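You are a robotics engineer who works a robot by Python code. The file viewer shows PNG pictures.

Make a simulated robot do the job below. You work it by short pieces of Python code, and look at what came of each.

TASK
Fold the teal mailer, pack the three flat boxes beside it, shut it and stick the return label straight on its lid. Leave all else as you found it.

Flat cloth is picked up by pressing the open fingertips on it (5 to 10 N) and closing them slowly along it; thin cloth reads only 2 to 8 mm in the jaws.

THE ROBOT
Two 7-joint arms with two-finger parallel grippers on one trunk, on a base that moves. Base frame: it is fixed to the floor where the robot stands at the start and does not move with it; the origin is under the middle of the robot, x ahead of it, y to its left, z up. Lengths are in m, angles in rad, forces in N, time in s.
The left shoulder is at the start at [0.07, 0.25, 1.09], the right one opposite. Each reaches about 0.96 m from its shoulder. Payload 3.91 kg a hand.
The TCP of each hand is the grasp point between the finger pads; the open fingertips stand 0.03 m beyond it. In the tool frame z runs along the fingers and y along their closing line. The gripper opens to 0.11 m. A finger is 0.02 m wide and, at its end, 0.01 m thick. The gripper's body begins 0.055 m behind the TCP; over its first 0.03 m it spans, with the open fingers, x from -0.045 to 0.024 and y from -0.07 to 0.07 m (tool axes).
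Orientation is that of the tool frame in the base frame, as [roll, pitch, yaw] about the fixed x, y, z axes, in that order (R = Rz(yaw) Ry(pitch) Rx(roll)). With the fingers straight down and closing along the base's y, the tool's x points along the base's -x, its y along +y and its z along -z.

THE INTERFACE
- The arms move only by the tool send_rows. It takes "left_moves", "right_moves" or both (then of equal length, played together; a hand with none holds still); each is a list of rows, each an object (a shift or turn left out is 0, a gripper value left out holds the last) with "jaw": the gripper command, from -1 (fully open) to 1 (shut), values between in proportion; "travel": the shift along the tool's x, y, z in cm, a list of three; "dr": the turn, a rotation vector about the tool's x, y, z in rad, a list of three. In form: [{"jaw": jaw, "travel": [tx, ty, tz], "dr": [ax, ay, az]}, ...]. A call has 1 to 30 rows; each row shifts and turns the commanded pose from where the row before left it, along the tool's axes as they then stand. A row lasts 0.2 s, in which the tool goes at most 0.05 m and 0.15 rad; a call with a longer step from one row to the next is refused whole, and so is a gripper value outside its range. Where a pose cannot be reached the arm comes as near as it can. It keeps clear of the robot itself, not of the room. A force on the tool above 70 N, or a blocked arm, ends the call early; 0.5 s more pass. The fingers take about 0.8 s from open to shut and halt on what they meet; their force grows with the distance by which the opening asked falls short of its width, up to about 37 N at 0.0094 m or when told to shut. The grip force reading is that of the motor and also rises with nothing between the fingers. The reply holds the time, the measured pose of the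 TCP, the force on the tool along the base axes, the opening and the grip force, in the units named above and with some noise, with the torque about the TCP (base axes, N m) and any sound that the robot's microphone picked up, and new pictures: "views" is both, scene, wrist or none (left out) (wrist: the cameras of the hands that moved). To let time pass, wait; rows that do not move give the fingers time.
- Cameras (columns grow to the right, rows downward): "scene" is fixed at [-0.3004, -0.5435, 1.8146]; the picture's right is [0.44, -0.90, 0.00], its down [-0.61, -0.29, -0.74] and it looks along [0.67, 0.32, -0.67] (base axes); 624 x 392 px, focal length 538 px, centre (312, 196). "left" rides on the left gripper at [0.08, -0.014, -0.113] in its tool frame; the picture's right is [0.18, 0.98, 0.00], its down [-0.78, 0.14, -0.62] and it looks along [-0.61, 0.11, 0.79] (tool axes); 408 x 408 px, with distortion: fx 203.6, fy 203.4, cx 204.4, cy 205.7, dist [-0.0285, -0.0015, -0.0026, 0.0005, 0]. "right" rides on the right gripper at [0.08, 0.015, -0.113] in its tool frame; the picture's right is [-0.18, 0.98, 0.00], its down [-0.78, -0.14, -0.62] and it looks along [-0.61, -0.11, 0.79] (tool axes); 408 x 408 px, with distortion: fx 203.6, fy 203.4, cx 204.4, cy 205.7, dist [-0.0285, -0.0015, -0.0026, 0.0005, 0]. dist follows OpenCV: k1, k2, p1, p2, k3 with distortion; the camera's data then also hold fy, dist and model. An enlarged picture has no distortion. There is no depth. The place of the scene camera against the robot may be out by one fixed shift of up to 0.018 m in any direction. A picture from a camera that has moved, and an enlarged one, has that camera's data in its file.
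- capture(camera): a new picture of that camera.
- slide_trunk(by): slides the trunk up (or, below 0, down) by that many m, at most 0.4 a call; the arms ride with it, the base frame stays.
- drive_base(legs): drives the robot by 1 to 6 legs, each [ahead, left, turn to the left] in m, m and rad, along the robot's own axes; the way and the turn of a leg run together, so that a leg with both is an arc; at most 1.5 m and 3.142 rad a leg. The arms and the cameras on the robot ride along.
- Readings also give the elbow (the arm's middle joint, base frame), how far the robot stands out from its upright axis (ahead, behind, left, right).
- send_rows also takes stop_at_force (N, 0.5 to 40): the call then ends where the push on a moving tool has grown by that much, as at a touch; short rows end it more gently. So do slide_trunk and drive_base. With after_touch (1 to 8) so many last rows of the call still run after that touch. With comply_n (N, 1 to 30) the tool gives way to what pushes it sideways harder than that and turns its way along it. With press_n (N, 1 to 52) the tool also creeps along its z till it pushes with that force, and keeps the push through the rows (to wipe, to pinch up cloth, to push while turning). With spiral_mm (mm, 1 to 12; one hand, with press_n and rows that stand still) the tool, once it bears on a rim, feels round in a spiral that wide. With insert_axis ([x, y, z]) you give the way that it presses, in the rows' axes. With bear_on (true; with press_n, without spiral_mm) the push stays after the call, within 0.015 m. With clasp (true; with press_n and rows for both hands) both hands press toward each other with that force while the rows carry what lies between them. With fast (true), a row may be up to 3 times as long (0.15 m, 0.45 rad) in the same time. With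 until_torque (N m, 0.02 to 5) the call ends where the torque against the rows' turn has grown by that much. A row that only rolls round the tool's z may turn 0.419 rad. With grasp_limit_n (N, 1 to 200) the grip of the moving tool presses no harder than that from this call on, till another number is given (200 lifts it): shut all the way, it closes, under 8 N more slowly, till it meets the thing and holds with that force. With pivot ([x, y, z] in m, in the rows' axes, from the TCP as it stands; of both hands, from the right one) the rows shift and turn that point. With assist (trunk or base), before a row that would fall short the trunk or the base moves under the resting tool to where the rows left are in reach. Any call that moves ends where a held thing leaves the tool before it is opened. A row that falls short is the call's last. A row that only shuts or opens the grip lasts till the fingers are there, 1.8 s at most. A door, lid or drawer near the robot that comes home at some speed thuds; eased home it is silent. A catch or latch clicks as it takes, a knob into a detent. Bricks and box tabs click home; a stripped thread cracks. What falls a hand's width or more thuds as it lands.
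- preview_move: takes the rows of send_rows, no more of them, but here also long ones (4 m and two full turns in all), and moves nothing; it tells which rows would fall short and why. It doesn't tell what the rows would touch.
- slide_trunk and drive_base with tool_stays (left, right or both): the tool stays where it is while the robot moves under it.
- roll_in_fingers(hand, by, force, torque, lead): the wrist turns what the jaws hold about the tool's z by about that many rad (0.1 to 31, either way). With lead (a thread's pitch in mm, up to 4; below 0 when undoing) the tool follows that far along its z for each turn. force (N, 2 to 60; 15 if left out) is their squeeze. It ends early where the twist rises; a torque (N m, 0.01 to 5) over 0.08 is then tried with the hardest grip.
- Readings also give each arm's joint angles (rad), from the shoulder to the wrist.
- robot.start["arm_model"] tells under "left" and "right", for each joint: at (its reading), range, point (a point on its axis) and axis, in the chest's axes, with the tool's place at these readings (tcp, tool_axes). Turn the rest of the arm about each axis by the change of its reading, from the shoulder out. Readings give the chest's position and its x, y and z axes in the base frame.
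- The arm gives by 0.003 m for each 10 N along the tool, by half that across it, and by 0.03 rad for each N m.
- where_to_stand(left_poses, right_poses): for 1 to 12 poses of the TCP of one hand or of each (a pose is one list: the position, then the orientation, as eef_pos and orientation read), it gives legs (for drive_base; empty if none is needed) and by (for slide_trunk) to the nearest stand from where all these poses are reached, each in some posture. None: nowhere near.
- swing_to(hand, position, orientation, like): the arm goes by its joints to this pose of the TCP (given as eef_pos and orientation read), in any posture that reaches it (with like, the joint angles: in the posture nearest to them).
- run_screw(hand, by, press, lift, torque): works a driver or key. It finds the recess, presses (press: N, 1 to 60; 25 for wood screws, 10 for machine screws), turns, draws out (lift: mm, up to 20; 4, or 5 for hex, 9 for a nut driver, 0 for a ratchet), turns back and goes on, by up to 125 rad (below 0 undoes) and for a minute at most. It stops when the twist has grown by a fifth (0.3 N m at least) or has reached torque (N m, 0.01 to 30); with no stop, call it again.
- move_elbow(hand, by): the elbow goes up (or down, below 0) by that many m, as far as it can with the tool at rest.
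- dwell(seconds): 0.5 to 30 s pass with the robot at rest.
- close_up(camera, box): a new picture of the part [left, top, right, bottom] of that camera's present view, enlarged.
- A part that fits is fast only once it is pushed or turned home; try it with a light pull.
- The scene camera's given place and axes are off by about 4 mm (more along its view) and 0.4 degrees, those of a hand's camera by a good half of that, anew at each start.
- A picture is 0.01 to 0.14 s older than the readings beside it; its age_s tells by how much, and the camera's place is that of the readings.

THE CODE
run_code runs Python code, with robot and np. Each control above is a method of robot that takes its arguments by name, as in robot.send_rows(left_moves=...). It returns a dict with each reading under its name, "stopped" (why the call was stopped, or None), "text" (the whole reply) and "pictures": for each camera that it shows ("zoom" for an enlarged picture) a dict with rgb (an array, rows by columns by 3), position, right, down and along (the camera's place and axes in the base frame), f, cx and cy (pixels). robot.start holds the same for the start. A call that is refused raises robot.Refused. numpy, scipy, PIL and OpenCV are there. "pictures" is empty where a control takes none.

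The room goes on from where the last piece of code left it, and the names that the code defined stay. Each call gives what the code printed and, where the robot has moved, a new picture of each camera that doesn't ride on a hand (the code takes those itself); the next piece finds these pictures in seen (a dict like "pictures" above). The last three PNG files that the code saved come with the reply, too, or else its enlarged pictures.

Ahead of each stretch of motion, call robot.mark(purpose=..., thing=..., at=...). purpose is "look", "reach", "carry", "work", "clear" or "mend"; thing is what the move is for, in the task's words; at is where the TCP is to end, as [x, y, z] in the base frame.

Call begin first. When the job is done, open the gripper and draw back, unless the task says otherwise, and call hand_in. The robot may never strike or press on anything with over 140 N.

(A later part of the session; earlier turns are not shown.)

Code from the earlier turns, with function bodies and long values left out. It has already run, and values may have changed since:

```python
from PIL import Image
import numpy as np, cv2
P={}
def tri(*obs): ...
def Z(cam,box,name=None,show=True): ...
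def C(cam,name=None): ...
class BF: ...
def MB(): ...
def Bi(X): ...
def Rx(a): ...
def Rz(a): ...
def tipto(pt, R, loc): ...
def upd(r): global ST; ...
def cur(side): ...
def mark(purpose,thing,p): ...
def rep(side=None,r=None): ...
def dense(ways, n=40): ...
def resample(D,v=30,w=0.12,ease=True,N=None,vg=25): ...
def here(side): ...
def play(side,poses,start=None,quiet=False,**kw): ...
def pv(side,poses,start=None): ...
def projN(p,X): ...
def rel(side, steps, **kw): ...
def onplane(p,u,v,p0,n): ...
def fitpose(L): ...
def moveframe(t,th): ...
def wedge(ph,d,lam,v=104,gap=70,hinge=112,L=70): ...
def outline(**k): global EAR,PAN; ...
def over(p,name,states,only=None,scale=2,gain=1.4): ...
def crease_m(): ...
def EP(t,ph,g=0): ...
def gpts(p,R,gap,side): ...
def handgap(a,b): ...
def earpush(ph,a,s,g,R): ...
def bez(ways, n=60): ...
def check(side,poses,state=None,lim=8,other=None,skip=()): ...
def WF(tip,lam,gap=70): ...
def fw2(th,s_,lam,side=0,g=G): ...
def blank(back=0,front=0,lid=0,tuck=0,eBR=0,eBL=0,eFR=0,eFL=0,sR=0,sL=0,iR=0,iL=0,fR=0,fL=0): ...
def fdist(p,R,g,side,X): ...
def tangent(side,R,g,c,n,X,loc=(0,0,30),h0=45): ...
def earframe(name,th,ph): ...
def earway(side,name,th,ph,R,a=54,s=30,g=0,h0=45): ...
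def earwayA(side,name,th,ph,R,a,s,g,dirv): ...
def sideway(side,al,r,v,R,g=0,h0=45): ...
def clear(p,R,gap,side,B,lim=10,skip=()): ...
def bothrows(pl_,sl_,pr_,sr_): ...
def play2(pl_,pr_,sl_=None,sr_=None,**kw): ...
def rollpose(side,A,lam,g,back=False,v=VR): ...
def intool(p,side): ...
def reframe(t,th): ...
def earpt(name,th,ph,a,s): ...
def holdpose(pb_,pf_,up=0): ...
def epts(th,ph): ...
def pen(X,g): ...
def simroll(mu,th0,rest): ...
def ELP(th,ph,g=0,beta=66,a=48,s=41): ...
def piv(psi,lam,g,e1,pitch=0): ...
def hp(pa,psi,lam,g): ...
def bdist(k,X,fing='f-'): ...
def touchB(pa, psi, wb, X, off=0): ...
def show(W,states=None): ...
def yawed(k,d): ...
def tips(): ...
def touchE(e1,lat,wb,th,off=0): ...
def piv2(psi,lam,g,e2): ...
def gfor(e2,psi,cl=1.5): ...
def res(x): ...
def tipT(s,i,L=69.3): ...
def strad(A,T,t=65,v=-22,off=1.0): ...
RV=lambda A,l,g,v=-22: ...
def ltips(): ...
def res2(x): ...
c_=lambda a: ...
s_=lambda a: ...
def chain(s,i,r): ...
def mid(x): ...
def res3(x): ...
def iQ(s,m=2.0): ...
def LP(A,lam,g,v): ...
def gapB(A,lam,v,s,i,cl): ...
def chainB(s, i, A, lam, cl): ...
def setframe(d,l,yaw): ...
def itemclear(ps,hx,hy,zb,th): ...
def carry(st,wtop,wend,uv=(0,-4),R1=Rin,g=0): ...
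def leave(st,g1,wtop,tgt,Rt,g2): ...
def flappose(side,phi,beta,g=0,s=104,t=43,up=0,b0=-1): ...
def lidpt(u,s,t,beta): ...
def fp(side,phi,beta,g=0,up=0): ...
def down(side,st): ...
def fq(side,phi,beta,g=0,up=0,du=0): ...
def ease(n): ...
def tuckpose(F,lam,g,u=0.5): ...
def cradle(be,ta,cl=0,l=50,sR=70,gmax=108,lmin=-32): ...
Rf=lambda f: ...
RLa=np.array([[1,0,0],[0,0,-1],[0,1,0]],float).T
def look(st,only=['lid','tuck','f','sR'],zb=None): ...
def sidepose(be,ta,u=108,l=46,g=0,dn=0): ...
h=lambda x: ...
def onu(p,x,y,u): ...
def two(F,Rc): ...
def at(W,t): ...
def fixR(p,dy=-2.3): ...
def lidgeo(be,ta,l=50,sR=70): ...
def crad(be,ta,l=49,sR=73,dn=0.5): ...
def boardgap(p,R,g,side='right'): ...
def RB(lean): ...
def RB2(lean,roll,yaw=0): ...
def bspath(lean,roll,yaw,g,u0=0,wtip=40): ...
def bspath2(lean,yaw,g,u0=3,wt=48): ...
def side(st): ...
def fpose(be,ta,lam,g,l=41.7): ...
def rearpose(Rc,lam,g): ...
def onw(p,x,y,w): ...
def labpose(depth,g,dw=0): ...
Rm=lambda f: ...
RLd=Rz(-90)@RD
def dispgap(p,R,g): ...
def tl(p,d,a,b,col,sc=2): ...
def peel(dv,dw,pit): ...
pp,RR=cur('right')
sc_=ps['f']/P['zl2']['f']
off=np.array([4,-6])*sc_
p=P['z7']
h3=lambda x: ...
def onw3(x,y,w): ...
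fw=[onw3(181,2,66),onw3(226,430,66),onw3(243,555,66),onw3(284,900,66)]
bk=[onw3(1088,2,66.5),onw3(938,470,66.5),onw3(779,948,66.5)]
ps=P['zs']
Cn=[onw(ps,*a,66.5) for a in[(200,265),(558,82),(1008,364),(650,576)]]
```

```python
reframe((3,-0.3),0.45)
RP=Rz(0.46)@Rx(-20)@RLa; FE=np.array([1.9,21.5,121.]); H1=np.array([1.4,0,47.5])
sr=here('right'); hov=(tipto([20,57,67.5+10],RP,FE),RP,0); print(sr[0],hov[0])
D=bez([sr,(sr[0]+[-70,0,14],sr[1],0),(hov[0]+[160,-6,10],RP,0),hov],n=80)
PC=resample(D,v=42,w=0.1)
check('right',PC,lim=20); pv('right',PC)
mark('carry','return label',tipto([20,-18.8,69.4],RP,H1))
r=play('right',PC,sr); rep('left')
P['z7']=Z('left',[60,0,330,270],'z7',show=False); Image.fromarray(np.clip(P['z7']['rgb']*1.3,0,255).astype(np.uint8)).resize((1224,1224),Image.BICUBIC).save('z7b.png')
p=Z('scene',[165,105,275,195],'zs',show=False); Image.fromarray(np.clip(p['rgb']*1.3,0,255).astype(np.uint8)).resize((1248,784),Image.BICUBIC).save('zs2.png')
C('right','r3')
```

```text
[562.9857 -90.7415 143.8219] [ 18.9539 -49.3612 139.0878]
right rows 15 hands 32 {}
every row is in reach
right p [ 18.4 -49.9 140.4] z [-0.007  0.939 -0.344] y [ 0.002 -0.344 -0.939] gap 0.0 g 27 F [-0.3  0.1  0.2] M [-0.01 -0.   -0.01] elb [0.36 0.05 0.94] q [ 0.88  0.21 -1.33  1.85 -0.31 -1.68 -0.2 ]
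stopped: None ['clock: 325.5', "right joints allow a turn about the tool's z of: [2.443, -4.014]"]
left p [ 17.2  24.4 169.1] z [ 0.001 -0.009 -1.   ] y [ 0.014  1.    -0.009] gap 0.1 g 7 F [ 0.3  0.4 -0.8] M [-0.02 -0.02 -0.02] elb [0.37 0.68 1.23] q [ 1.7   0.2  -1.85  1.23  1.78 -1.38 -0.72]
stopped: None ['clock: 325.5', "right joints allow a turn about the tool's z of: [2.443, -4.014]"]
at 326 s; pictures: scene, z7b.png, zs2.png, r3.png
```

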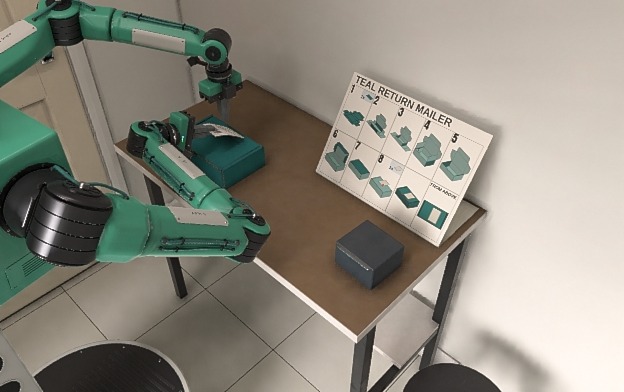

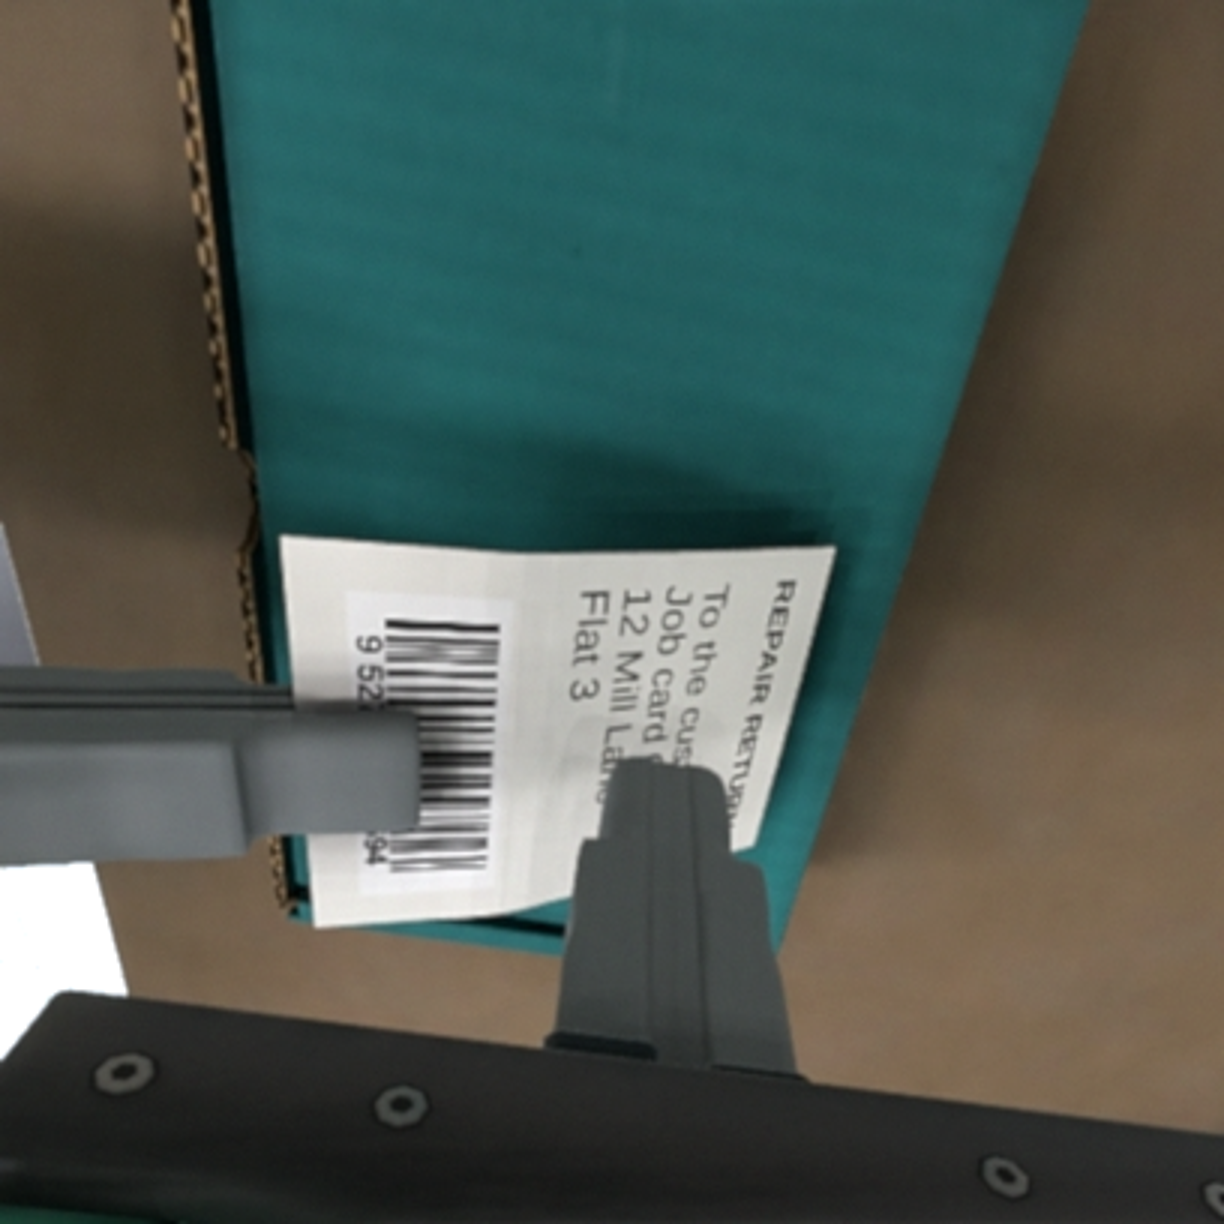

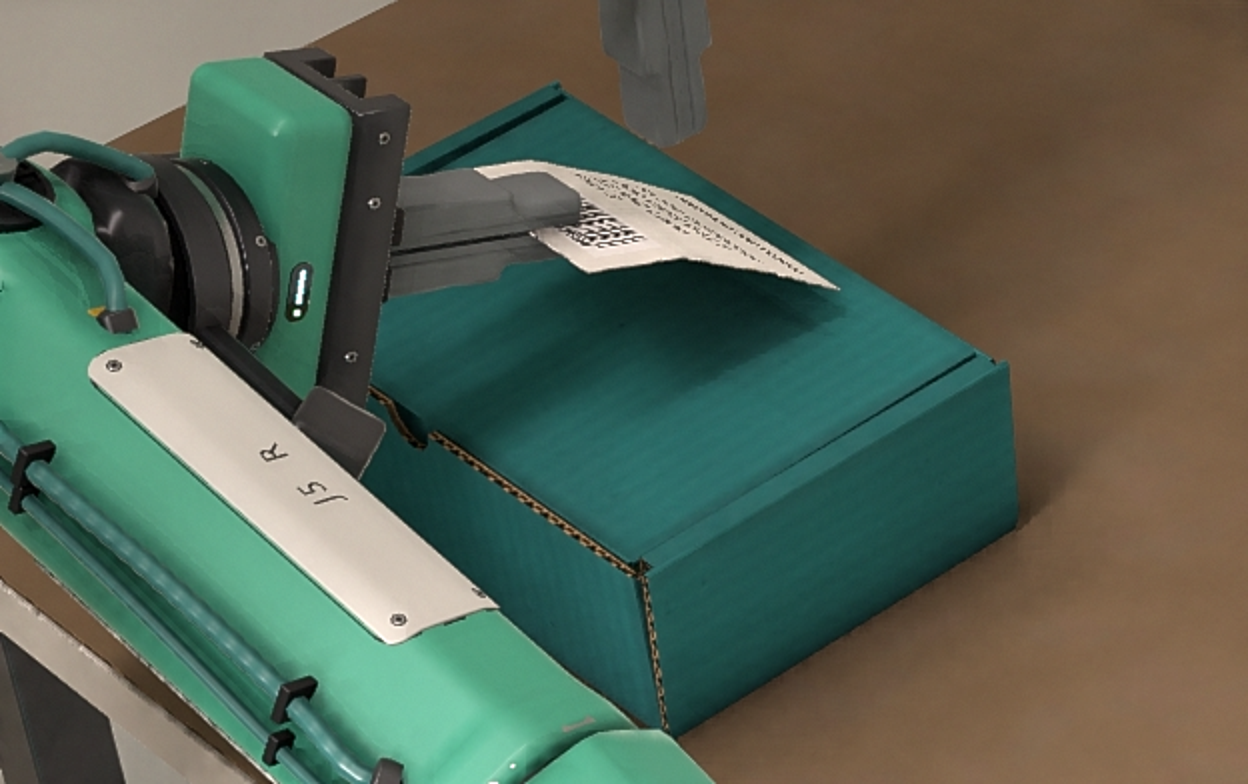

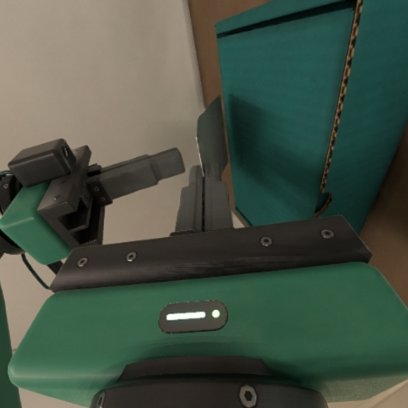

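```python
p=P['z7']; ps=P['zs']; pp,RR=cur('right')
nl,nr,fl_,fr_=(280,534),(315,927),(836,546),(755,848)
wn=(pp+RR@[0,0,9.5])[2]; wf=(pp+RR@FE)[2]; print(wn,wf)
A=[onw3(*nl,wn),onw3(*nr,wn),onw3(*fl_,wf),onw3(*fr_,wf)]; print(A)
print('near edge yaw',np.degrees(np.arctan2(*(A[1]-A[0])[1::-1])),'far edge yaw',np.degrees(np.arctan2(*(A[3]-A[2])[1::-1])),'widths',np.linalg.norm(A[1]-A[0]),np.linalg.norm(A[3]-A[2]))
for L in([onw3(181,2,66),onw3(226,430,66),onw3(243,555,66),onw3(284,900,66)],[onw3(1088,2,66.5),onw3(938,470,66.5),onw3(779,948,66.5)]):
    L=np.array(L); k=np.polyfit(L[:,0],L[:,1],1); print(np.degrees(k[0]),k[1])
print('notch',onw3(228,442,66),onw3(242,548,66),'right outer',onw3(292,916,66.5))
for nm,a,b in(('near R',(586,273),nr),('far R',(840,290),fr_)):
    X,e=tri((ps,h(a[0]),h(a[1])),(p,h3(b[0]),h3(b[1]))); print(nm,np.round(Bi(X),1),e)
X,e=tri((ps,h(650),h(574)),(p,h3(292),h3(916))); print('box FR top',np.round(Bi(X),1),e)
```

```text
137.1536361874357 78.60686072821807
[array([-16.6, -42.1, 137.2]), array([ 61.2, -42.1, 137.2]), array([-16.5,  55.9,  78.6]), array([61.9, 56.7, 78.6])]
near edge yaw 0.0 far edge yaw 0.584630520705181 widths 77.80000000000001 78.40408152641035
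0.08022581408619739 -77.06050153450671
-0.062153406360434 75.6544447941725
notch [-12.  -77.5  66. ] [ 10.  -77.1  66. ] right outer [117.7 -74.7  66.5]
near R [ 59.2 -41.4 139.5] [0.0002, 0.0002]
far R [59.7 55.4 81.9] [0.0005, 0.0005]
box FR top [115.2 -72.8  70. ] [0.0006, 0.0006]
at 326 s; pictures: none, as the robot has not moved
```

```python
sr=here('right'); sl=here('left')
FEw=np.array([19.5,57.3,67.5]); td=tipto(FEw,RP,FE); h1=td+RP@H1; rad=np.linalg.norm(h1-FEw); a0=np.degrees(np.arcsin((h1[2]-FEw[2])/rad)); print(h1,rad,a0)
W=[sr,(td,RP,0)]+[(tipto(FEw+rad*np.array([0,-c_(a),s_(a)]),RP,H1),RP,0) for a in np.linspace(a0,2.0,8)[1:]]
PD=resample(dense(W,10),v=6.5)
LP=(np.array([20,38,108.]),RLd,0)
PLd=resample(dense([sl,(np.array([19,34,150.]),RLd,0),LP]),N=len(PD))
for a,b in zip(PD,PLd): print(np.round(a[0],1),np.round(b[0],1),round(handgap(b,a)))
mark('carry','return label',PD[-1][0])
r=play2(PLd,PD,sl,sr)
P['z7']=Z('left',[40,0,340,300],'z7',show=False); Image.fromarray(np.clip(P['z7']['rgb']*1.2,0,255).astype(np.uint8)).resize((1224,1224),Image.BICUBIC).save('z7b.png')
p=Z('scene',[165,105,275,195],'zs',show=False); Image.fromarray(np.clip(p['rgb']*1.3,0,255).astype(np.uint8)).resize((1248,784),Image.BICUBIC).save('zs2.png')
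P['z4']=fixR(Z('right',[120,70,280,230],'z4',show=False)); Image.fromarray(np.clip(P['z4']['rgb']*1.6,0,255).astype(np.uint8)).resize((816,816),Image.BICUBIC).save('z4b.png')
```

```text
[ 19.4955  -4.416  112.8419] 76.5816557669002 36.30419839599998
[ 18.4 -49.7 137.3] [ 17.5  26.  166. ] 34
[ 18.4 -49.2 130.9] [ 18.1  29.1 159.7] 36
[ 18.5 -51.6 125.3] [ 18.7  32.3 153.4] 42
[ 18.5 -54.8 119.9] [ 19.1  34.3 146.7] 47
[ 18.5 -57.6 114.1] [ 19.2  35.  139.7] 51
[ 18.5 -59.8 108.2] [ 19.4  35.7 132.6] 54
[ 18.5 -61.6 102.1] [ 19.6  36.3 125.6] 57
[ 18.5 -62.9  95.9] [ 19.7  37.  118.6] 58
[ 18.5 -63.6  89.6] [ 19.9  37.7 111.5] 59
[ 18.5 -63.9  86.4] [ 20.  38. 108.] 60
left p [ 20.7  38.9 106.9] z [-0.002  0.003 -1.   ] y [-0.004  1.     0.003] gap 0.1 g 7 F [0.1 0.3 0. ] M [-0.01  0.02 -0.01] elb [0.37 0.67 1.2 ] q [ 1.61  0.15 -1.9   1.14  1.74 -1.3  -0.74]
right p [ 19.9 -63.   85.2] z [-0.007  0.939 -0.344] y [ 0.002 -0.344 -0.939] gap 0.0 g 26 F [ 0.8 -0.1  0.5] M [ 0.02 -0.06  0.01] elb [0.35 0.05 0.92] q [ 0.81  0.22 -1.39  1.81 -0.38 -1.63 -0.12]
stopped: None ['clock: 327.9', "left joints allow a turn about the tool's z of: [2.094, -3.84]", "right joints allow a turn about the tool's z of: [2.967, -4.014]"]
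at 328 s; pictures: scene, z7b.png, zs2.png, z4b.png
```

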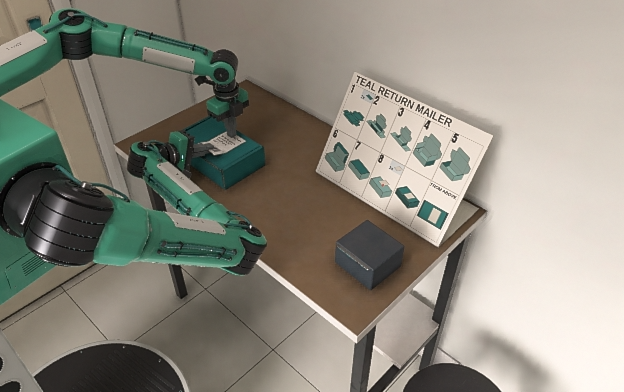

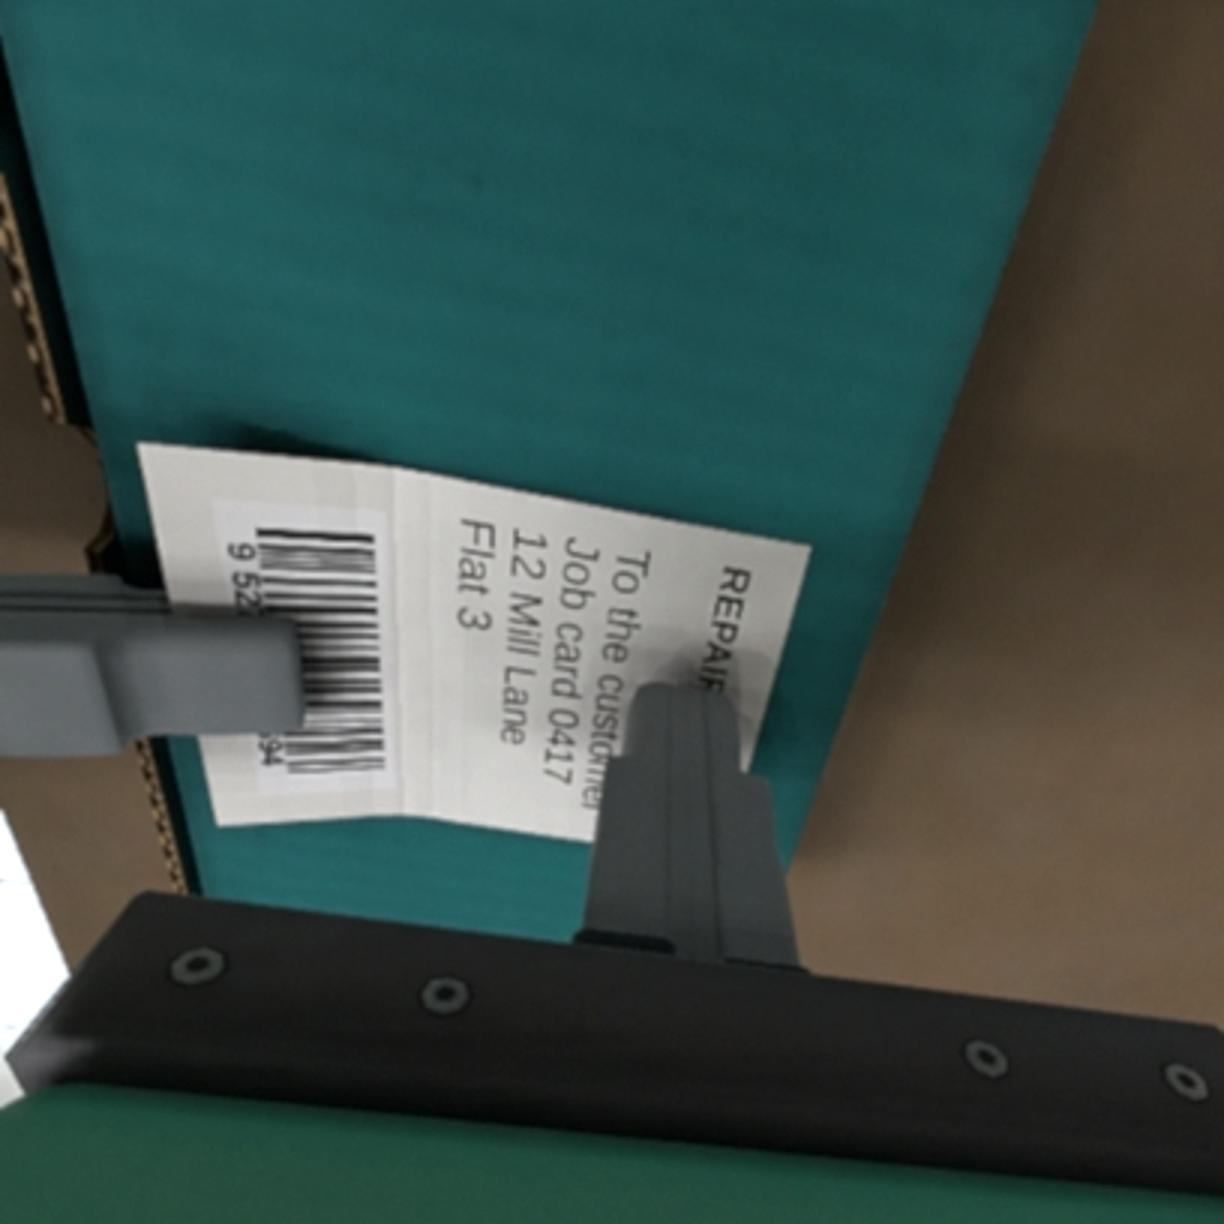

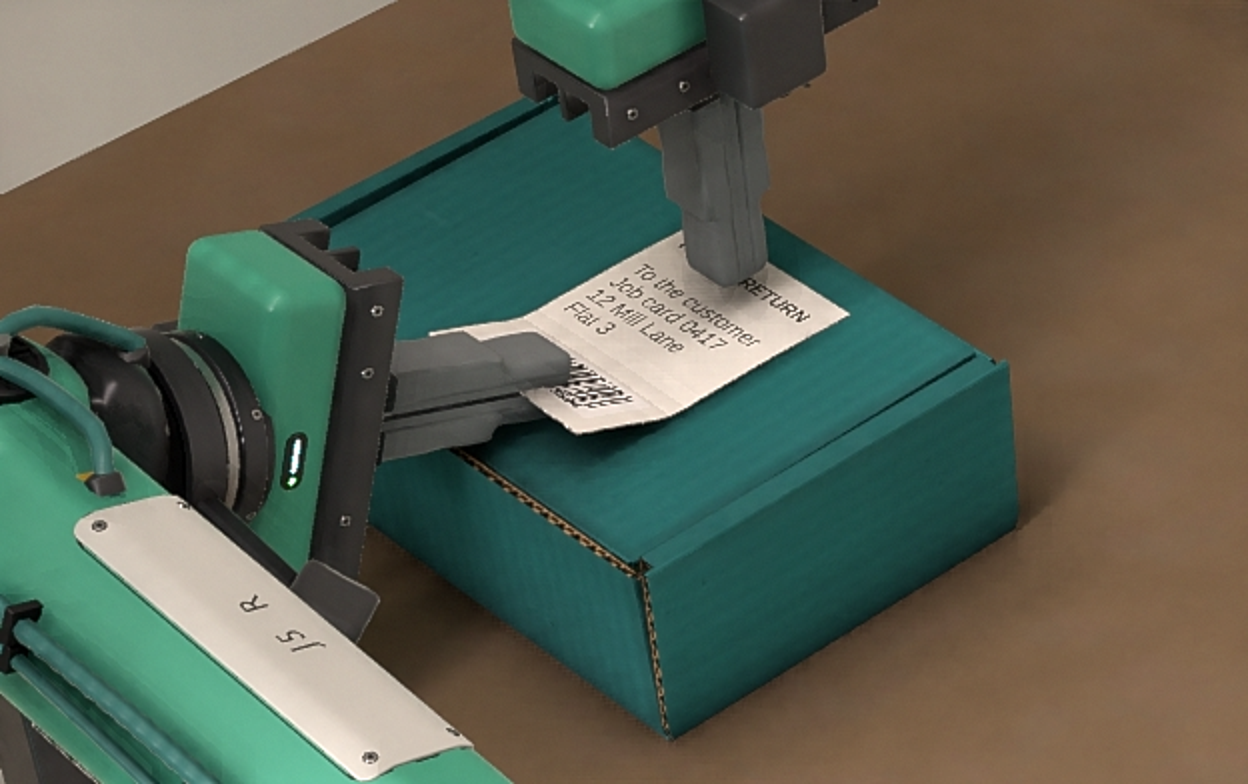

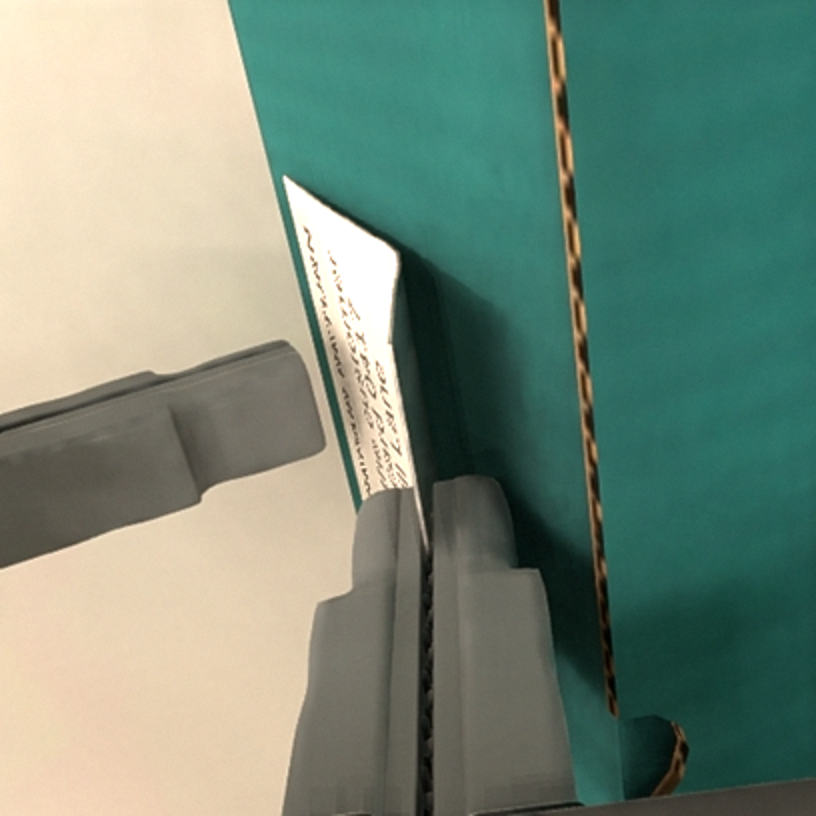

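```python
p=P['z7']
A=[onw3(811,546,67.5),onw3(756,760,67.5),onw3(400,467,68.5),onw3(405,815,68.5),onw3(590,841,68)]; print(A)
bk=[onw3(1098,2,67.5),onw3(950,432,67.5),onw3(791,868,67.5)]; print(bk)
ang=lambda a,b:round(float(np.degrees(np.arctan2(*(b-a)[1::-1]))),2)
ya,yb=ang(A[0],A[1]),ang(bk[0],bk[2]); print('far edge',ya,'left edge',ang(A[2],A[0])-90,'lid back edge',yb)
assert abs(ya-yb)<1.5
mark('work','return label',[20,38,96])
r=rel('left',[[0,0,-4],[0,0,-4],[0,0,-2],[0,0,-1.5],[0,0,-1.5],[0,0,-1.5],[0,0,0]],stop_at_force=7); rep('right')
```

```text
[array([-14.7,  57.6,  67.5]), array([33.8, 59. , 67.5]), array([-15. , -18.7,  68.5]), array([ 63.3, -19.8,  68.5]), array([63.6, 24.5, 68. ])]
[array([-91. ,  75.1,  67.5]), array([-38. ,  76. ,  67.5]), array([63.4, 75.5, 67.5])]
far edge 1.65 left edge -0.23000000000000398 lid back edge 0.15
Traceback (most recent call last):
  File "code206", line 7, in <module>
    assert abs(ya-yb)<1.5
           ^^^^^^^^^^^^^^
AssertionError
at 328 s; pictures: none, as the robot has not moved
```

```python
def edgefit(p,w,along,rng,c0,half=5,sign=1):
    # sub-pixel brightness step across a line; along='u' -> v(u), along='v' -> u(v)
    from scipy.ndimage import map_coordinates
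    g=p['rgb'][:,:,0].astype(float); out=[]
    for a in np.linspace(*rng,14):
        t=np.arange(c0-half,c0+half,0.05); X=np.c_[np.full_like(t,a),t,np.full_like(t,w)] if along=='u' else np.c_[t,np.full_like(t,a),np.full_like(t,w)]
        uv,_=projN(p,BF.O+(X/1000)@MB().T); I=map_coordinates(g,[uv[:,1],uv[:,0]],order=1); d=np.abs(np.gradient(I))**3
        out.append((a,(t*d).sum()/d.sum()))
    o=np.array(out); k=np.polyfit(o[:,0],o[:,1],1); return round(float(np.degrees(k[0]))*(1 if along=='u' else -1),2),round(float(o[:,1].mean()),1),round(float(np.std(o[:,1]-np.polyval(k,o[:,0]))),2)
p=P['z7']
print('far edge',edgefit(p,67.5,'u',(-12,25),58,3),'left edge',edgefit(p,67.5,'v',(5,54),-14.7,3),'right edge',edgefit(p,67.5,'v',(-10,20),63.5,3),'lid back',edgefit(p,67.5,'u',(-85,55),75.6,3))
ps=P['zs']
print('scene: far',edgefit(ps,67.5,'u',(20,52),61,4),'right',edgefit(ps,67.5,'v',(-5,55),57,5),'left',edgefit(ps,67.5,'v',(-5,45),-19,5),'lid back',edgefit(ps,67.5,'u',(20,100),78.5,4))
```

```text
far edge (-0.05, 57.8, 0.02) left edge (0.09, -14.6, 0.05) right edge (-0.47, 64.1, 0.06) lid back (-0.15, 75.0, 0.15)
scene: far (-0.05, 60.5, 0.07) right (-0.34, 55.9, 0.22) left (1.3, -20.5, 0.47) lid back (-0.12, 76.9, 0.24)
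at 328 s; pictures: none, as the robot has not moved
```

```python
mark('work','return label',[20,38,96])
r=rel('left',[[0,0,-4],[0,0,-4],[0,0,-2],[0,0,-1.5],[0,0,-1.5],[0,0,-1.5],[0,0,0]],stop_at_force=7); rep('right')
```

```text
left p [21.  40.1 97.2] z [-0.     0.003 -1.   ] y [-0.004  1.     0.003] gap 0.1 g 7 F [ 0.6 -0.9  1.1] M [ 0.02 -0.03 -0.01] elb [0.38 0.66 1.19] q [ 1.6   0.15 -1.9   1.13  1.73 -1.29 -0.74]
stopped: stopped in row 7 (left hand): the force on the tool changed by as much as was asked; the commanded pose now lies on the row's line, as far along as the tool got ['clock: 329.8', "left joints allow a turn about the tool's z of: [2.094, -3.84]", "stopped in row 7 (left hand): the force on the tool changed by as much as was asked; the commanded pose now lies on the row's line, as far along as the tool got"]
right p [ 19.9 -63.4  85.3] z [-0.007  0.939 -0.344] y [ 0.002 -0.344 -0.939] gap 0.0 g 27 F [-0.4  0.1  0.9] M [-0.02  0.04  0.02] elb [0.34 0.05 0.92] q [ 0.81  0.22 -1.39  1.81 -0.38 -1.63 -0.12]
stopped: stopped in row 7 (left hand): the force on the tool changed by as much as was asked; the commanded pose now lies on the row's line, as far along as the tool got ['clock: 329.8', "left joints allow a turn about the tool's z of: [2.094, -3.84]", "stopped in row 7 (left hand): the force on the tool changed by as much as was asked; the commanded pose now lies on the row's line, as far along as the tool got"]
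at 330 s; pictures: scene
```

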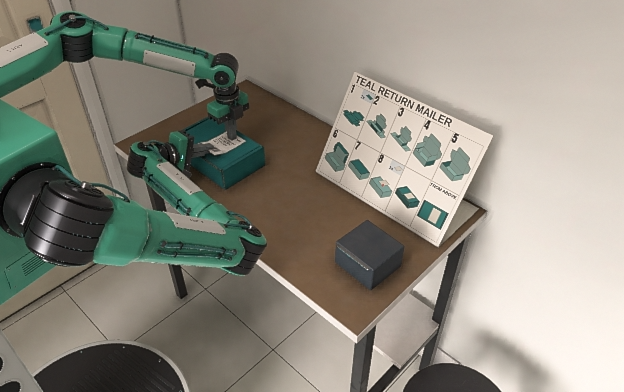

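```python
mark('work','return label',cur('left')[0])
r=upd(robot.send_rows(left_moves=[{},{},{}],press_n=8,bear_on=True)); rep('left')
sr=here('right'); o=(sr[0]-3.5*sr[1][:,1],sr[1],7)
END=(np.array([260,-230,150.]),Rx(-20)@RLa,70)
D=[o]+bez([(o[0]-12*sr[1][:,2],sr[1],7),(o[0]-70*sr[1][:,2],sr[1],7),(np.array([90,-200,135.]),sr[1],30),END],n=60)
PE=[o,o]+resample(D,v=30,w=0.1)
check('right',PE,lim=6); print([np.round(a[0]).tolist() for a in PE[:6]]); t=pv('right',PE)['text']; assert 'every row' in t
mark('clear','return label',END[0])
r=play('right',PE,sr); rep('left')
P['z7']=Z('left',[40,0,340,300],'z7',show=False); Image.fromarray(np.clip(P['z7']['rgb']*1.2,0,255).astype(np.uint8)).resize((816,816),Image.BICUBIC).save('z7b.png')
p=Z('scene',[165,105,275,195],'zs',show=False); Image.fromarray(np.clip(p['rgb']*1.3,0,255).astype(np.uint8)).resize((1248,784),Image.BICUBIC).save('zs2.png')
```

```text
left p [21.  40.2 97.1] z [-0.     0.005 -1.   ] y [-0.004  1.     0.005] gap 0.1 g 7 F [-1.2  0.1  9.5] M [0.04 0.01 0.04] elb [0.38 0.66 1.19] q [ 1.6   0.15 -1.89  1.13  1.73 -1.29 -0.74]
stopped: None ['clock: 330.6', "left joints allow a turn about the tool's z of: [2.094, -3.84]"]
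right rows 14 hands 55 {'f+/lid': (-1.0, 0), 'F+/front': (5.0, 0), 'F+/lid': (3.0, 0), 'F+/tuck': (4.0, 0)}
[[20.0, -62.0, 88.0], [20.0, -62.0, 88.0], [20.0, -76.0, 93.0], [27.0, -103.0, 103.0], [41.0, -127.0, 111.0], [60.0, -148.0, 119.0]]
right hand would fall short: row 12, 13, 14 (row 12: joint 4 at its end (1 is at the shoulder); short by 0.015 m and 0.0 rad; the last pose is in reach with the trunk moved by 0.05 m; with assist the robot looks for a place from which the rows are in reach)
Traceback (most recent call last):
  File "code209", line 8, in <module>
    check('right',PE,lim=6); print([np.round(a[0]).tolist() for a in PE[:6]]); t=pv('right',PE)['text']; assert 'every row' in t
                                                                                                                ^^^^^^^^^^^^^^^^
AssertionError
at 331 s; pictures: scene
```

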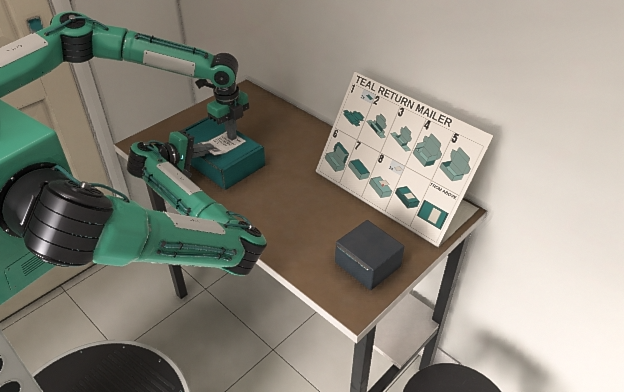

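```python
sr=here('right'); o=(sr[0]-4.5*sr[1][:,1],sr[1],7)
END=(np.array([310,-150,120.]),Rx(-20)@RLa,70)
D=[o]+bez([(o[0]-12*sr[1][:,2],sr[1],7),(o[0]-75*sr[1][:,2],sr[1],7),(np.array([70,-165,122.]),sr[1],30),END],n=60)
PE=[o,o]+resample(D,v=32,w=0.1)
check('right',PE[2:],lim=6); print([np.round(a[0]).tolist() for a in PE]); t=pv('right',PE)['text']; assert 'every row' in t
mark('clear','return label',END[0])
r=play('right',PE,sr); rep('left')
P['z7']=Z('left',[40,0,340,300],'z7',show=False); Image.fromarray(np.clip(P['z7']['rgb']*1.2,0,255).astype(np.uint8)).resize((816,816),Image.BICUBIC).save('z7b.png')
p=Z('scene',[165,105,275,195],'zs',show=False); Image.fromarray(np.clip(p['rgb']*1.3,0,255).astype(np.uint8)).resize((1248,784),Image.BICUBIC).save('zs2.png')
```

```text
right rows 12 hands 61 {'f+/lid': (3.0, 0)}
[[20.0, -62.0, 89.0], [20.0, -62.0, 89.0], [20.0, -77.0, 95.0], [27.0, -105.0, 105.0], [48.0, -127.0, 112.0], [76.0, -140.0, 116.0], [107.0, -147.0, 118.0], [138.0, -151.0, 119.0], [169.0, -153.0, 120.0], [200.0, -154.0, 120.0], [232.0, -153.0, 120.0], [263.0, -152.0, 120.0], [294.0, -151.0, 120.0], [310.0, -150.0, 120.0]]
every row is in reach
right p [ 308.  -148.1  120.8] z [-0.003  0.938 -0.346] y [ 0.    -0.346 -0.938] gap 70.1 g 0 F [-0.3  0.1  0.6] M [-0.03 -0.02 -0.02] elb [ 0.23 -0.24  1.02] q [ 0.66  1.04 -1.37  2.45 -0.39 -1.5   0.02]
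stopped: None ['clock: 334.3', "right joints allow a turn about the tool's z of: [4.538, -3.665]"]
left p [21.1 40.1 96.8] z [-0.002  0.003 -1.   ] y [-0.004  1.     0.003] gap 0.1 g 7 F [-0.9 -2.4  8.8] M [-0.03  0.04  0.  ] elb [0.38 0.66 1.19] q [ 1.59  0.15 -1.89  1.12  1.73 -1.29 -0.75]
stopped: None ['clock: 334.3', "right joints allow a turn about the tool's z of: [4.538, -3.665]"]
at 334 s; pictures: scene, z7b.png, zs2.png
```

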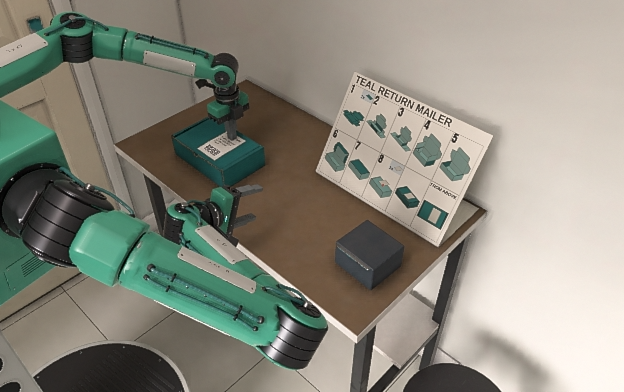

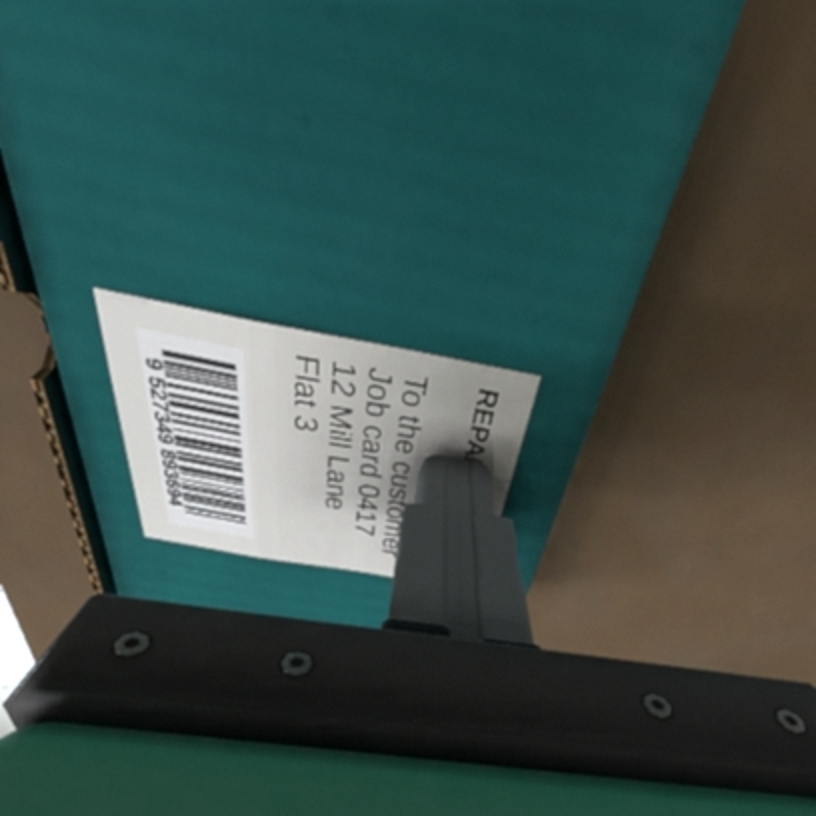

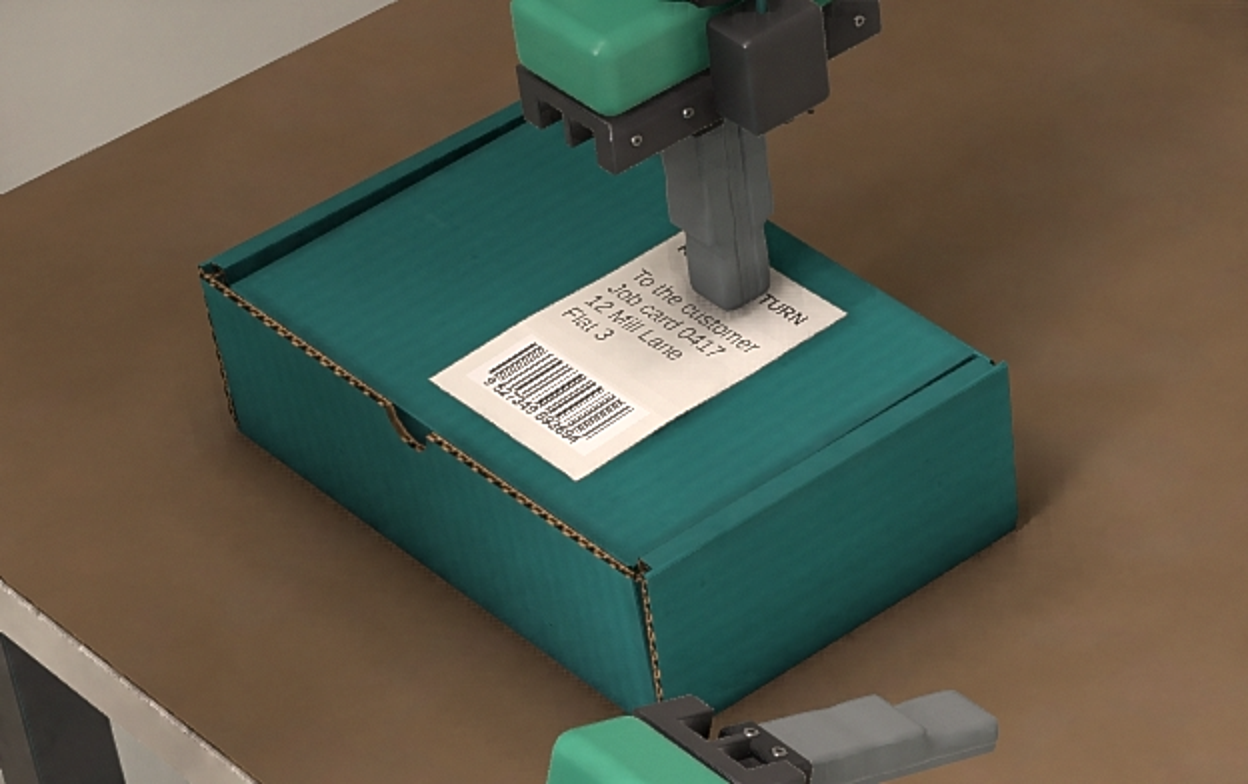

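```python
def dab(v,w):
    p0,R0=cur('left'); s=(p0-[0,0,2.5],R0,0); T=np.array([20.5,v,w])
    PH=[(p0+[0,-2,5],RLd,0),(0.5*(p0+T)+[0,0,8],RLd,0),(T+[0,2,5],RLd,0),(T,RLd,0)]
    mark('work','return label',T)
    play('left',PH,s,quiet=True)
    r=upd(robot.send_rows(left_moves=[{}]*5,press_n=9,bear_on=True)); rep('left')
dab(0,97.5)
dab(-38,96.5)
p=Z('scene',[165,105,275,195],'zs',show=False); Image.fromarray(np.clip(p['rgb']*1.3,0,255).astype(np.uint8)).resize((1248,784),Image.BICUBIC).save('zs2.png')
```

```text
left p [18.6  0.1 95.2] z [-0.002  0.003 -1.   ] y [-0.004  1.     0.003] gap 0.1 g 7 F [-0.8 -3.2  8.3] M [-0.05  0.   -0.04] elb [0.37 0.69 1.2 ] q [ 1.61  0.22 -1.89  1.31  1.69 -1.27 -0.63]
stopped: None ['clock: 336.6', "left joints allow a turn about the tool's z of: [2.269, -3.665]"]
left p [ 20.5 -37.5  94. ] z [ 0.004 -0.003 -1.   ] y [ 0.005  1.    -0.003] gap 0.1 g 8 F [-0.2 -2.   8.7] M [0.   0.03 0.02] elb [0.36 0.71 1.2 ] q [ 1.61  0.27 -1.89  1.46  1.65 -1.26 -0.54]
stopped: None ['clock: 339.7', "left joints allow a turn about the tool's z of: [2.443, -3.491]"]
at 340 s; pictures: scene, zs2.png
```

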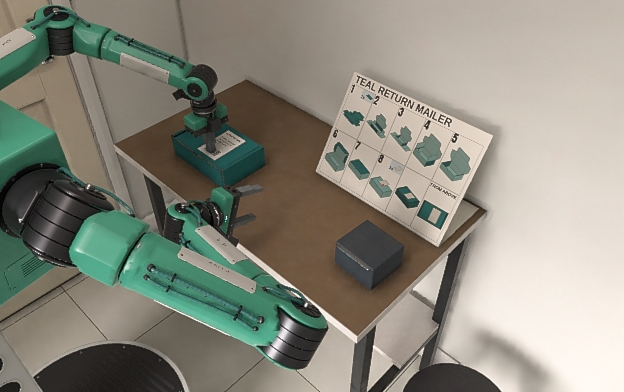

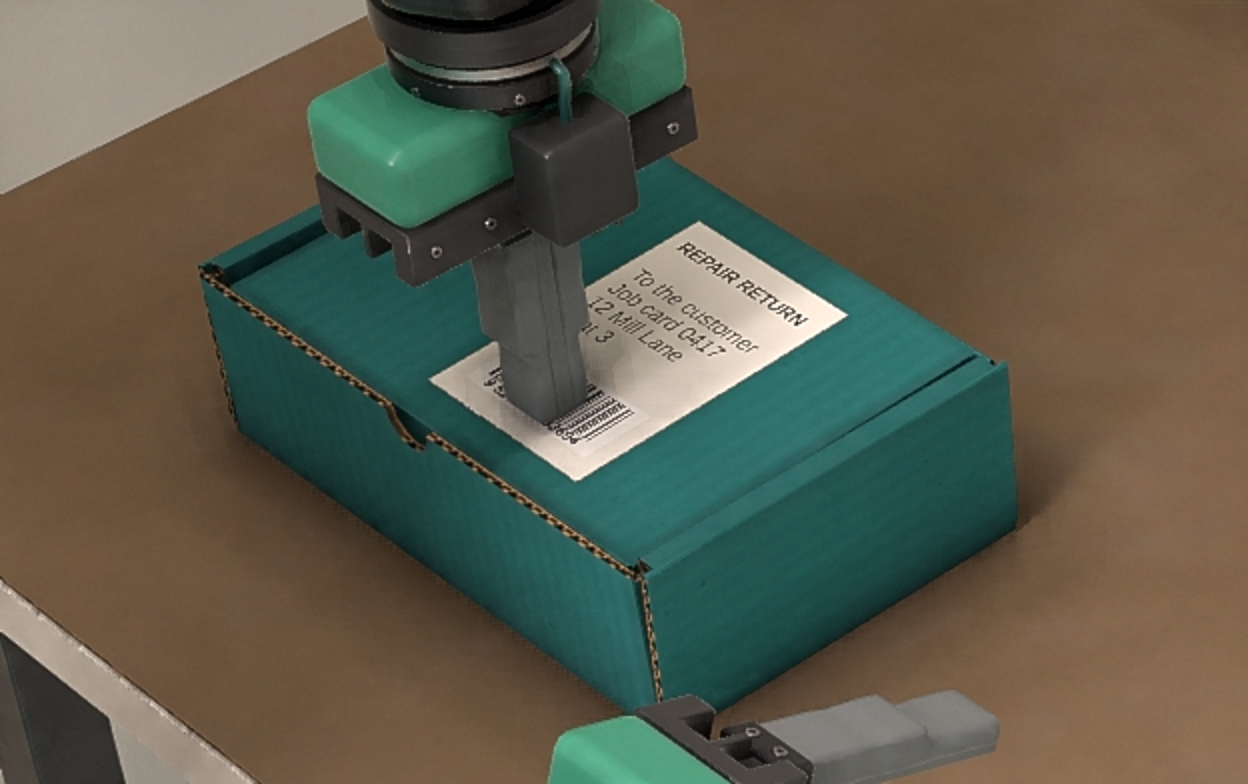

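```python
sl=here('left'); ENDL=(np.array([-10,-70,235.]),RLd,80)
D=bez([sl,(sl[0]+[0,0,70],RLd,0),ENDL],n=40); PU=resample(D,v=32,w=0.1,vg=30)
t=pv('left',PU)['text']; assert 'every row' in t
mark('clear','mailer',ENDL[0])
r=play('left',PU,sl); rep('right')
r=upd(robot.dwell(seconds=2))
C('left','l5'); P['z7']=Z('left',[110,0,380,270],'z7',show=False); Image.fromarray(np.clip(P['z7']['rgb']*1.3,0,255).astype(np.uint8)).resize((1224,1224),Image.BICUBIC).save('z7b.png')
p=Z('scene',[165,105,275,195],'zs',show=False); Image.fromarray(np.clip(p['rgb']*1.3,0,255).astype(np.uint8)).resize((1248,784),Image.BICUBIC).save('zs2.png')
C('right','r5')
```

```text
every row is in reach
left p [-10.8 -72.9 230.4] z [ 0.004  0.002 -1.   ] y [0.004 1.    0.002] gap 80.2 g 0 F [ 0.2 -0.5  0.3] M [-0.01 -0.    0.  ] elb [0.33 0.76 1.27] q [ 1.82  0.41 -1.8   1.66  1.78 -1.42 -0.51]
stopped: None ['clock: 341.4', "left joints allow a turn about the tool's z of: [2.443, -3.84]"]
right p [ 307.9 -147.7  121.2] z [-0.003  0.938 -0.346] y [ 0.    -0.346 -0.938] gap 70.1 g 0 F [-0.3  0.1  0.5] M [ 0.01  0.01 -0.05] elb [ 0.23 -0.24  1.02] q [ 0.66  1.04 -1.37  2.46 -0.39 -1.5   0.01]
stopped: None ['clock: 341.4', "left joints allow a turn about the tool's z of: [2.443, -3.84]"]
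at 343 s; pictures: scene, z7b.png, zs2.png, r5.png
```

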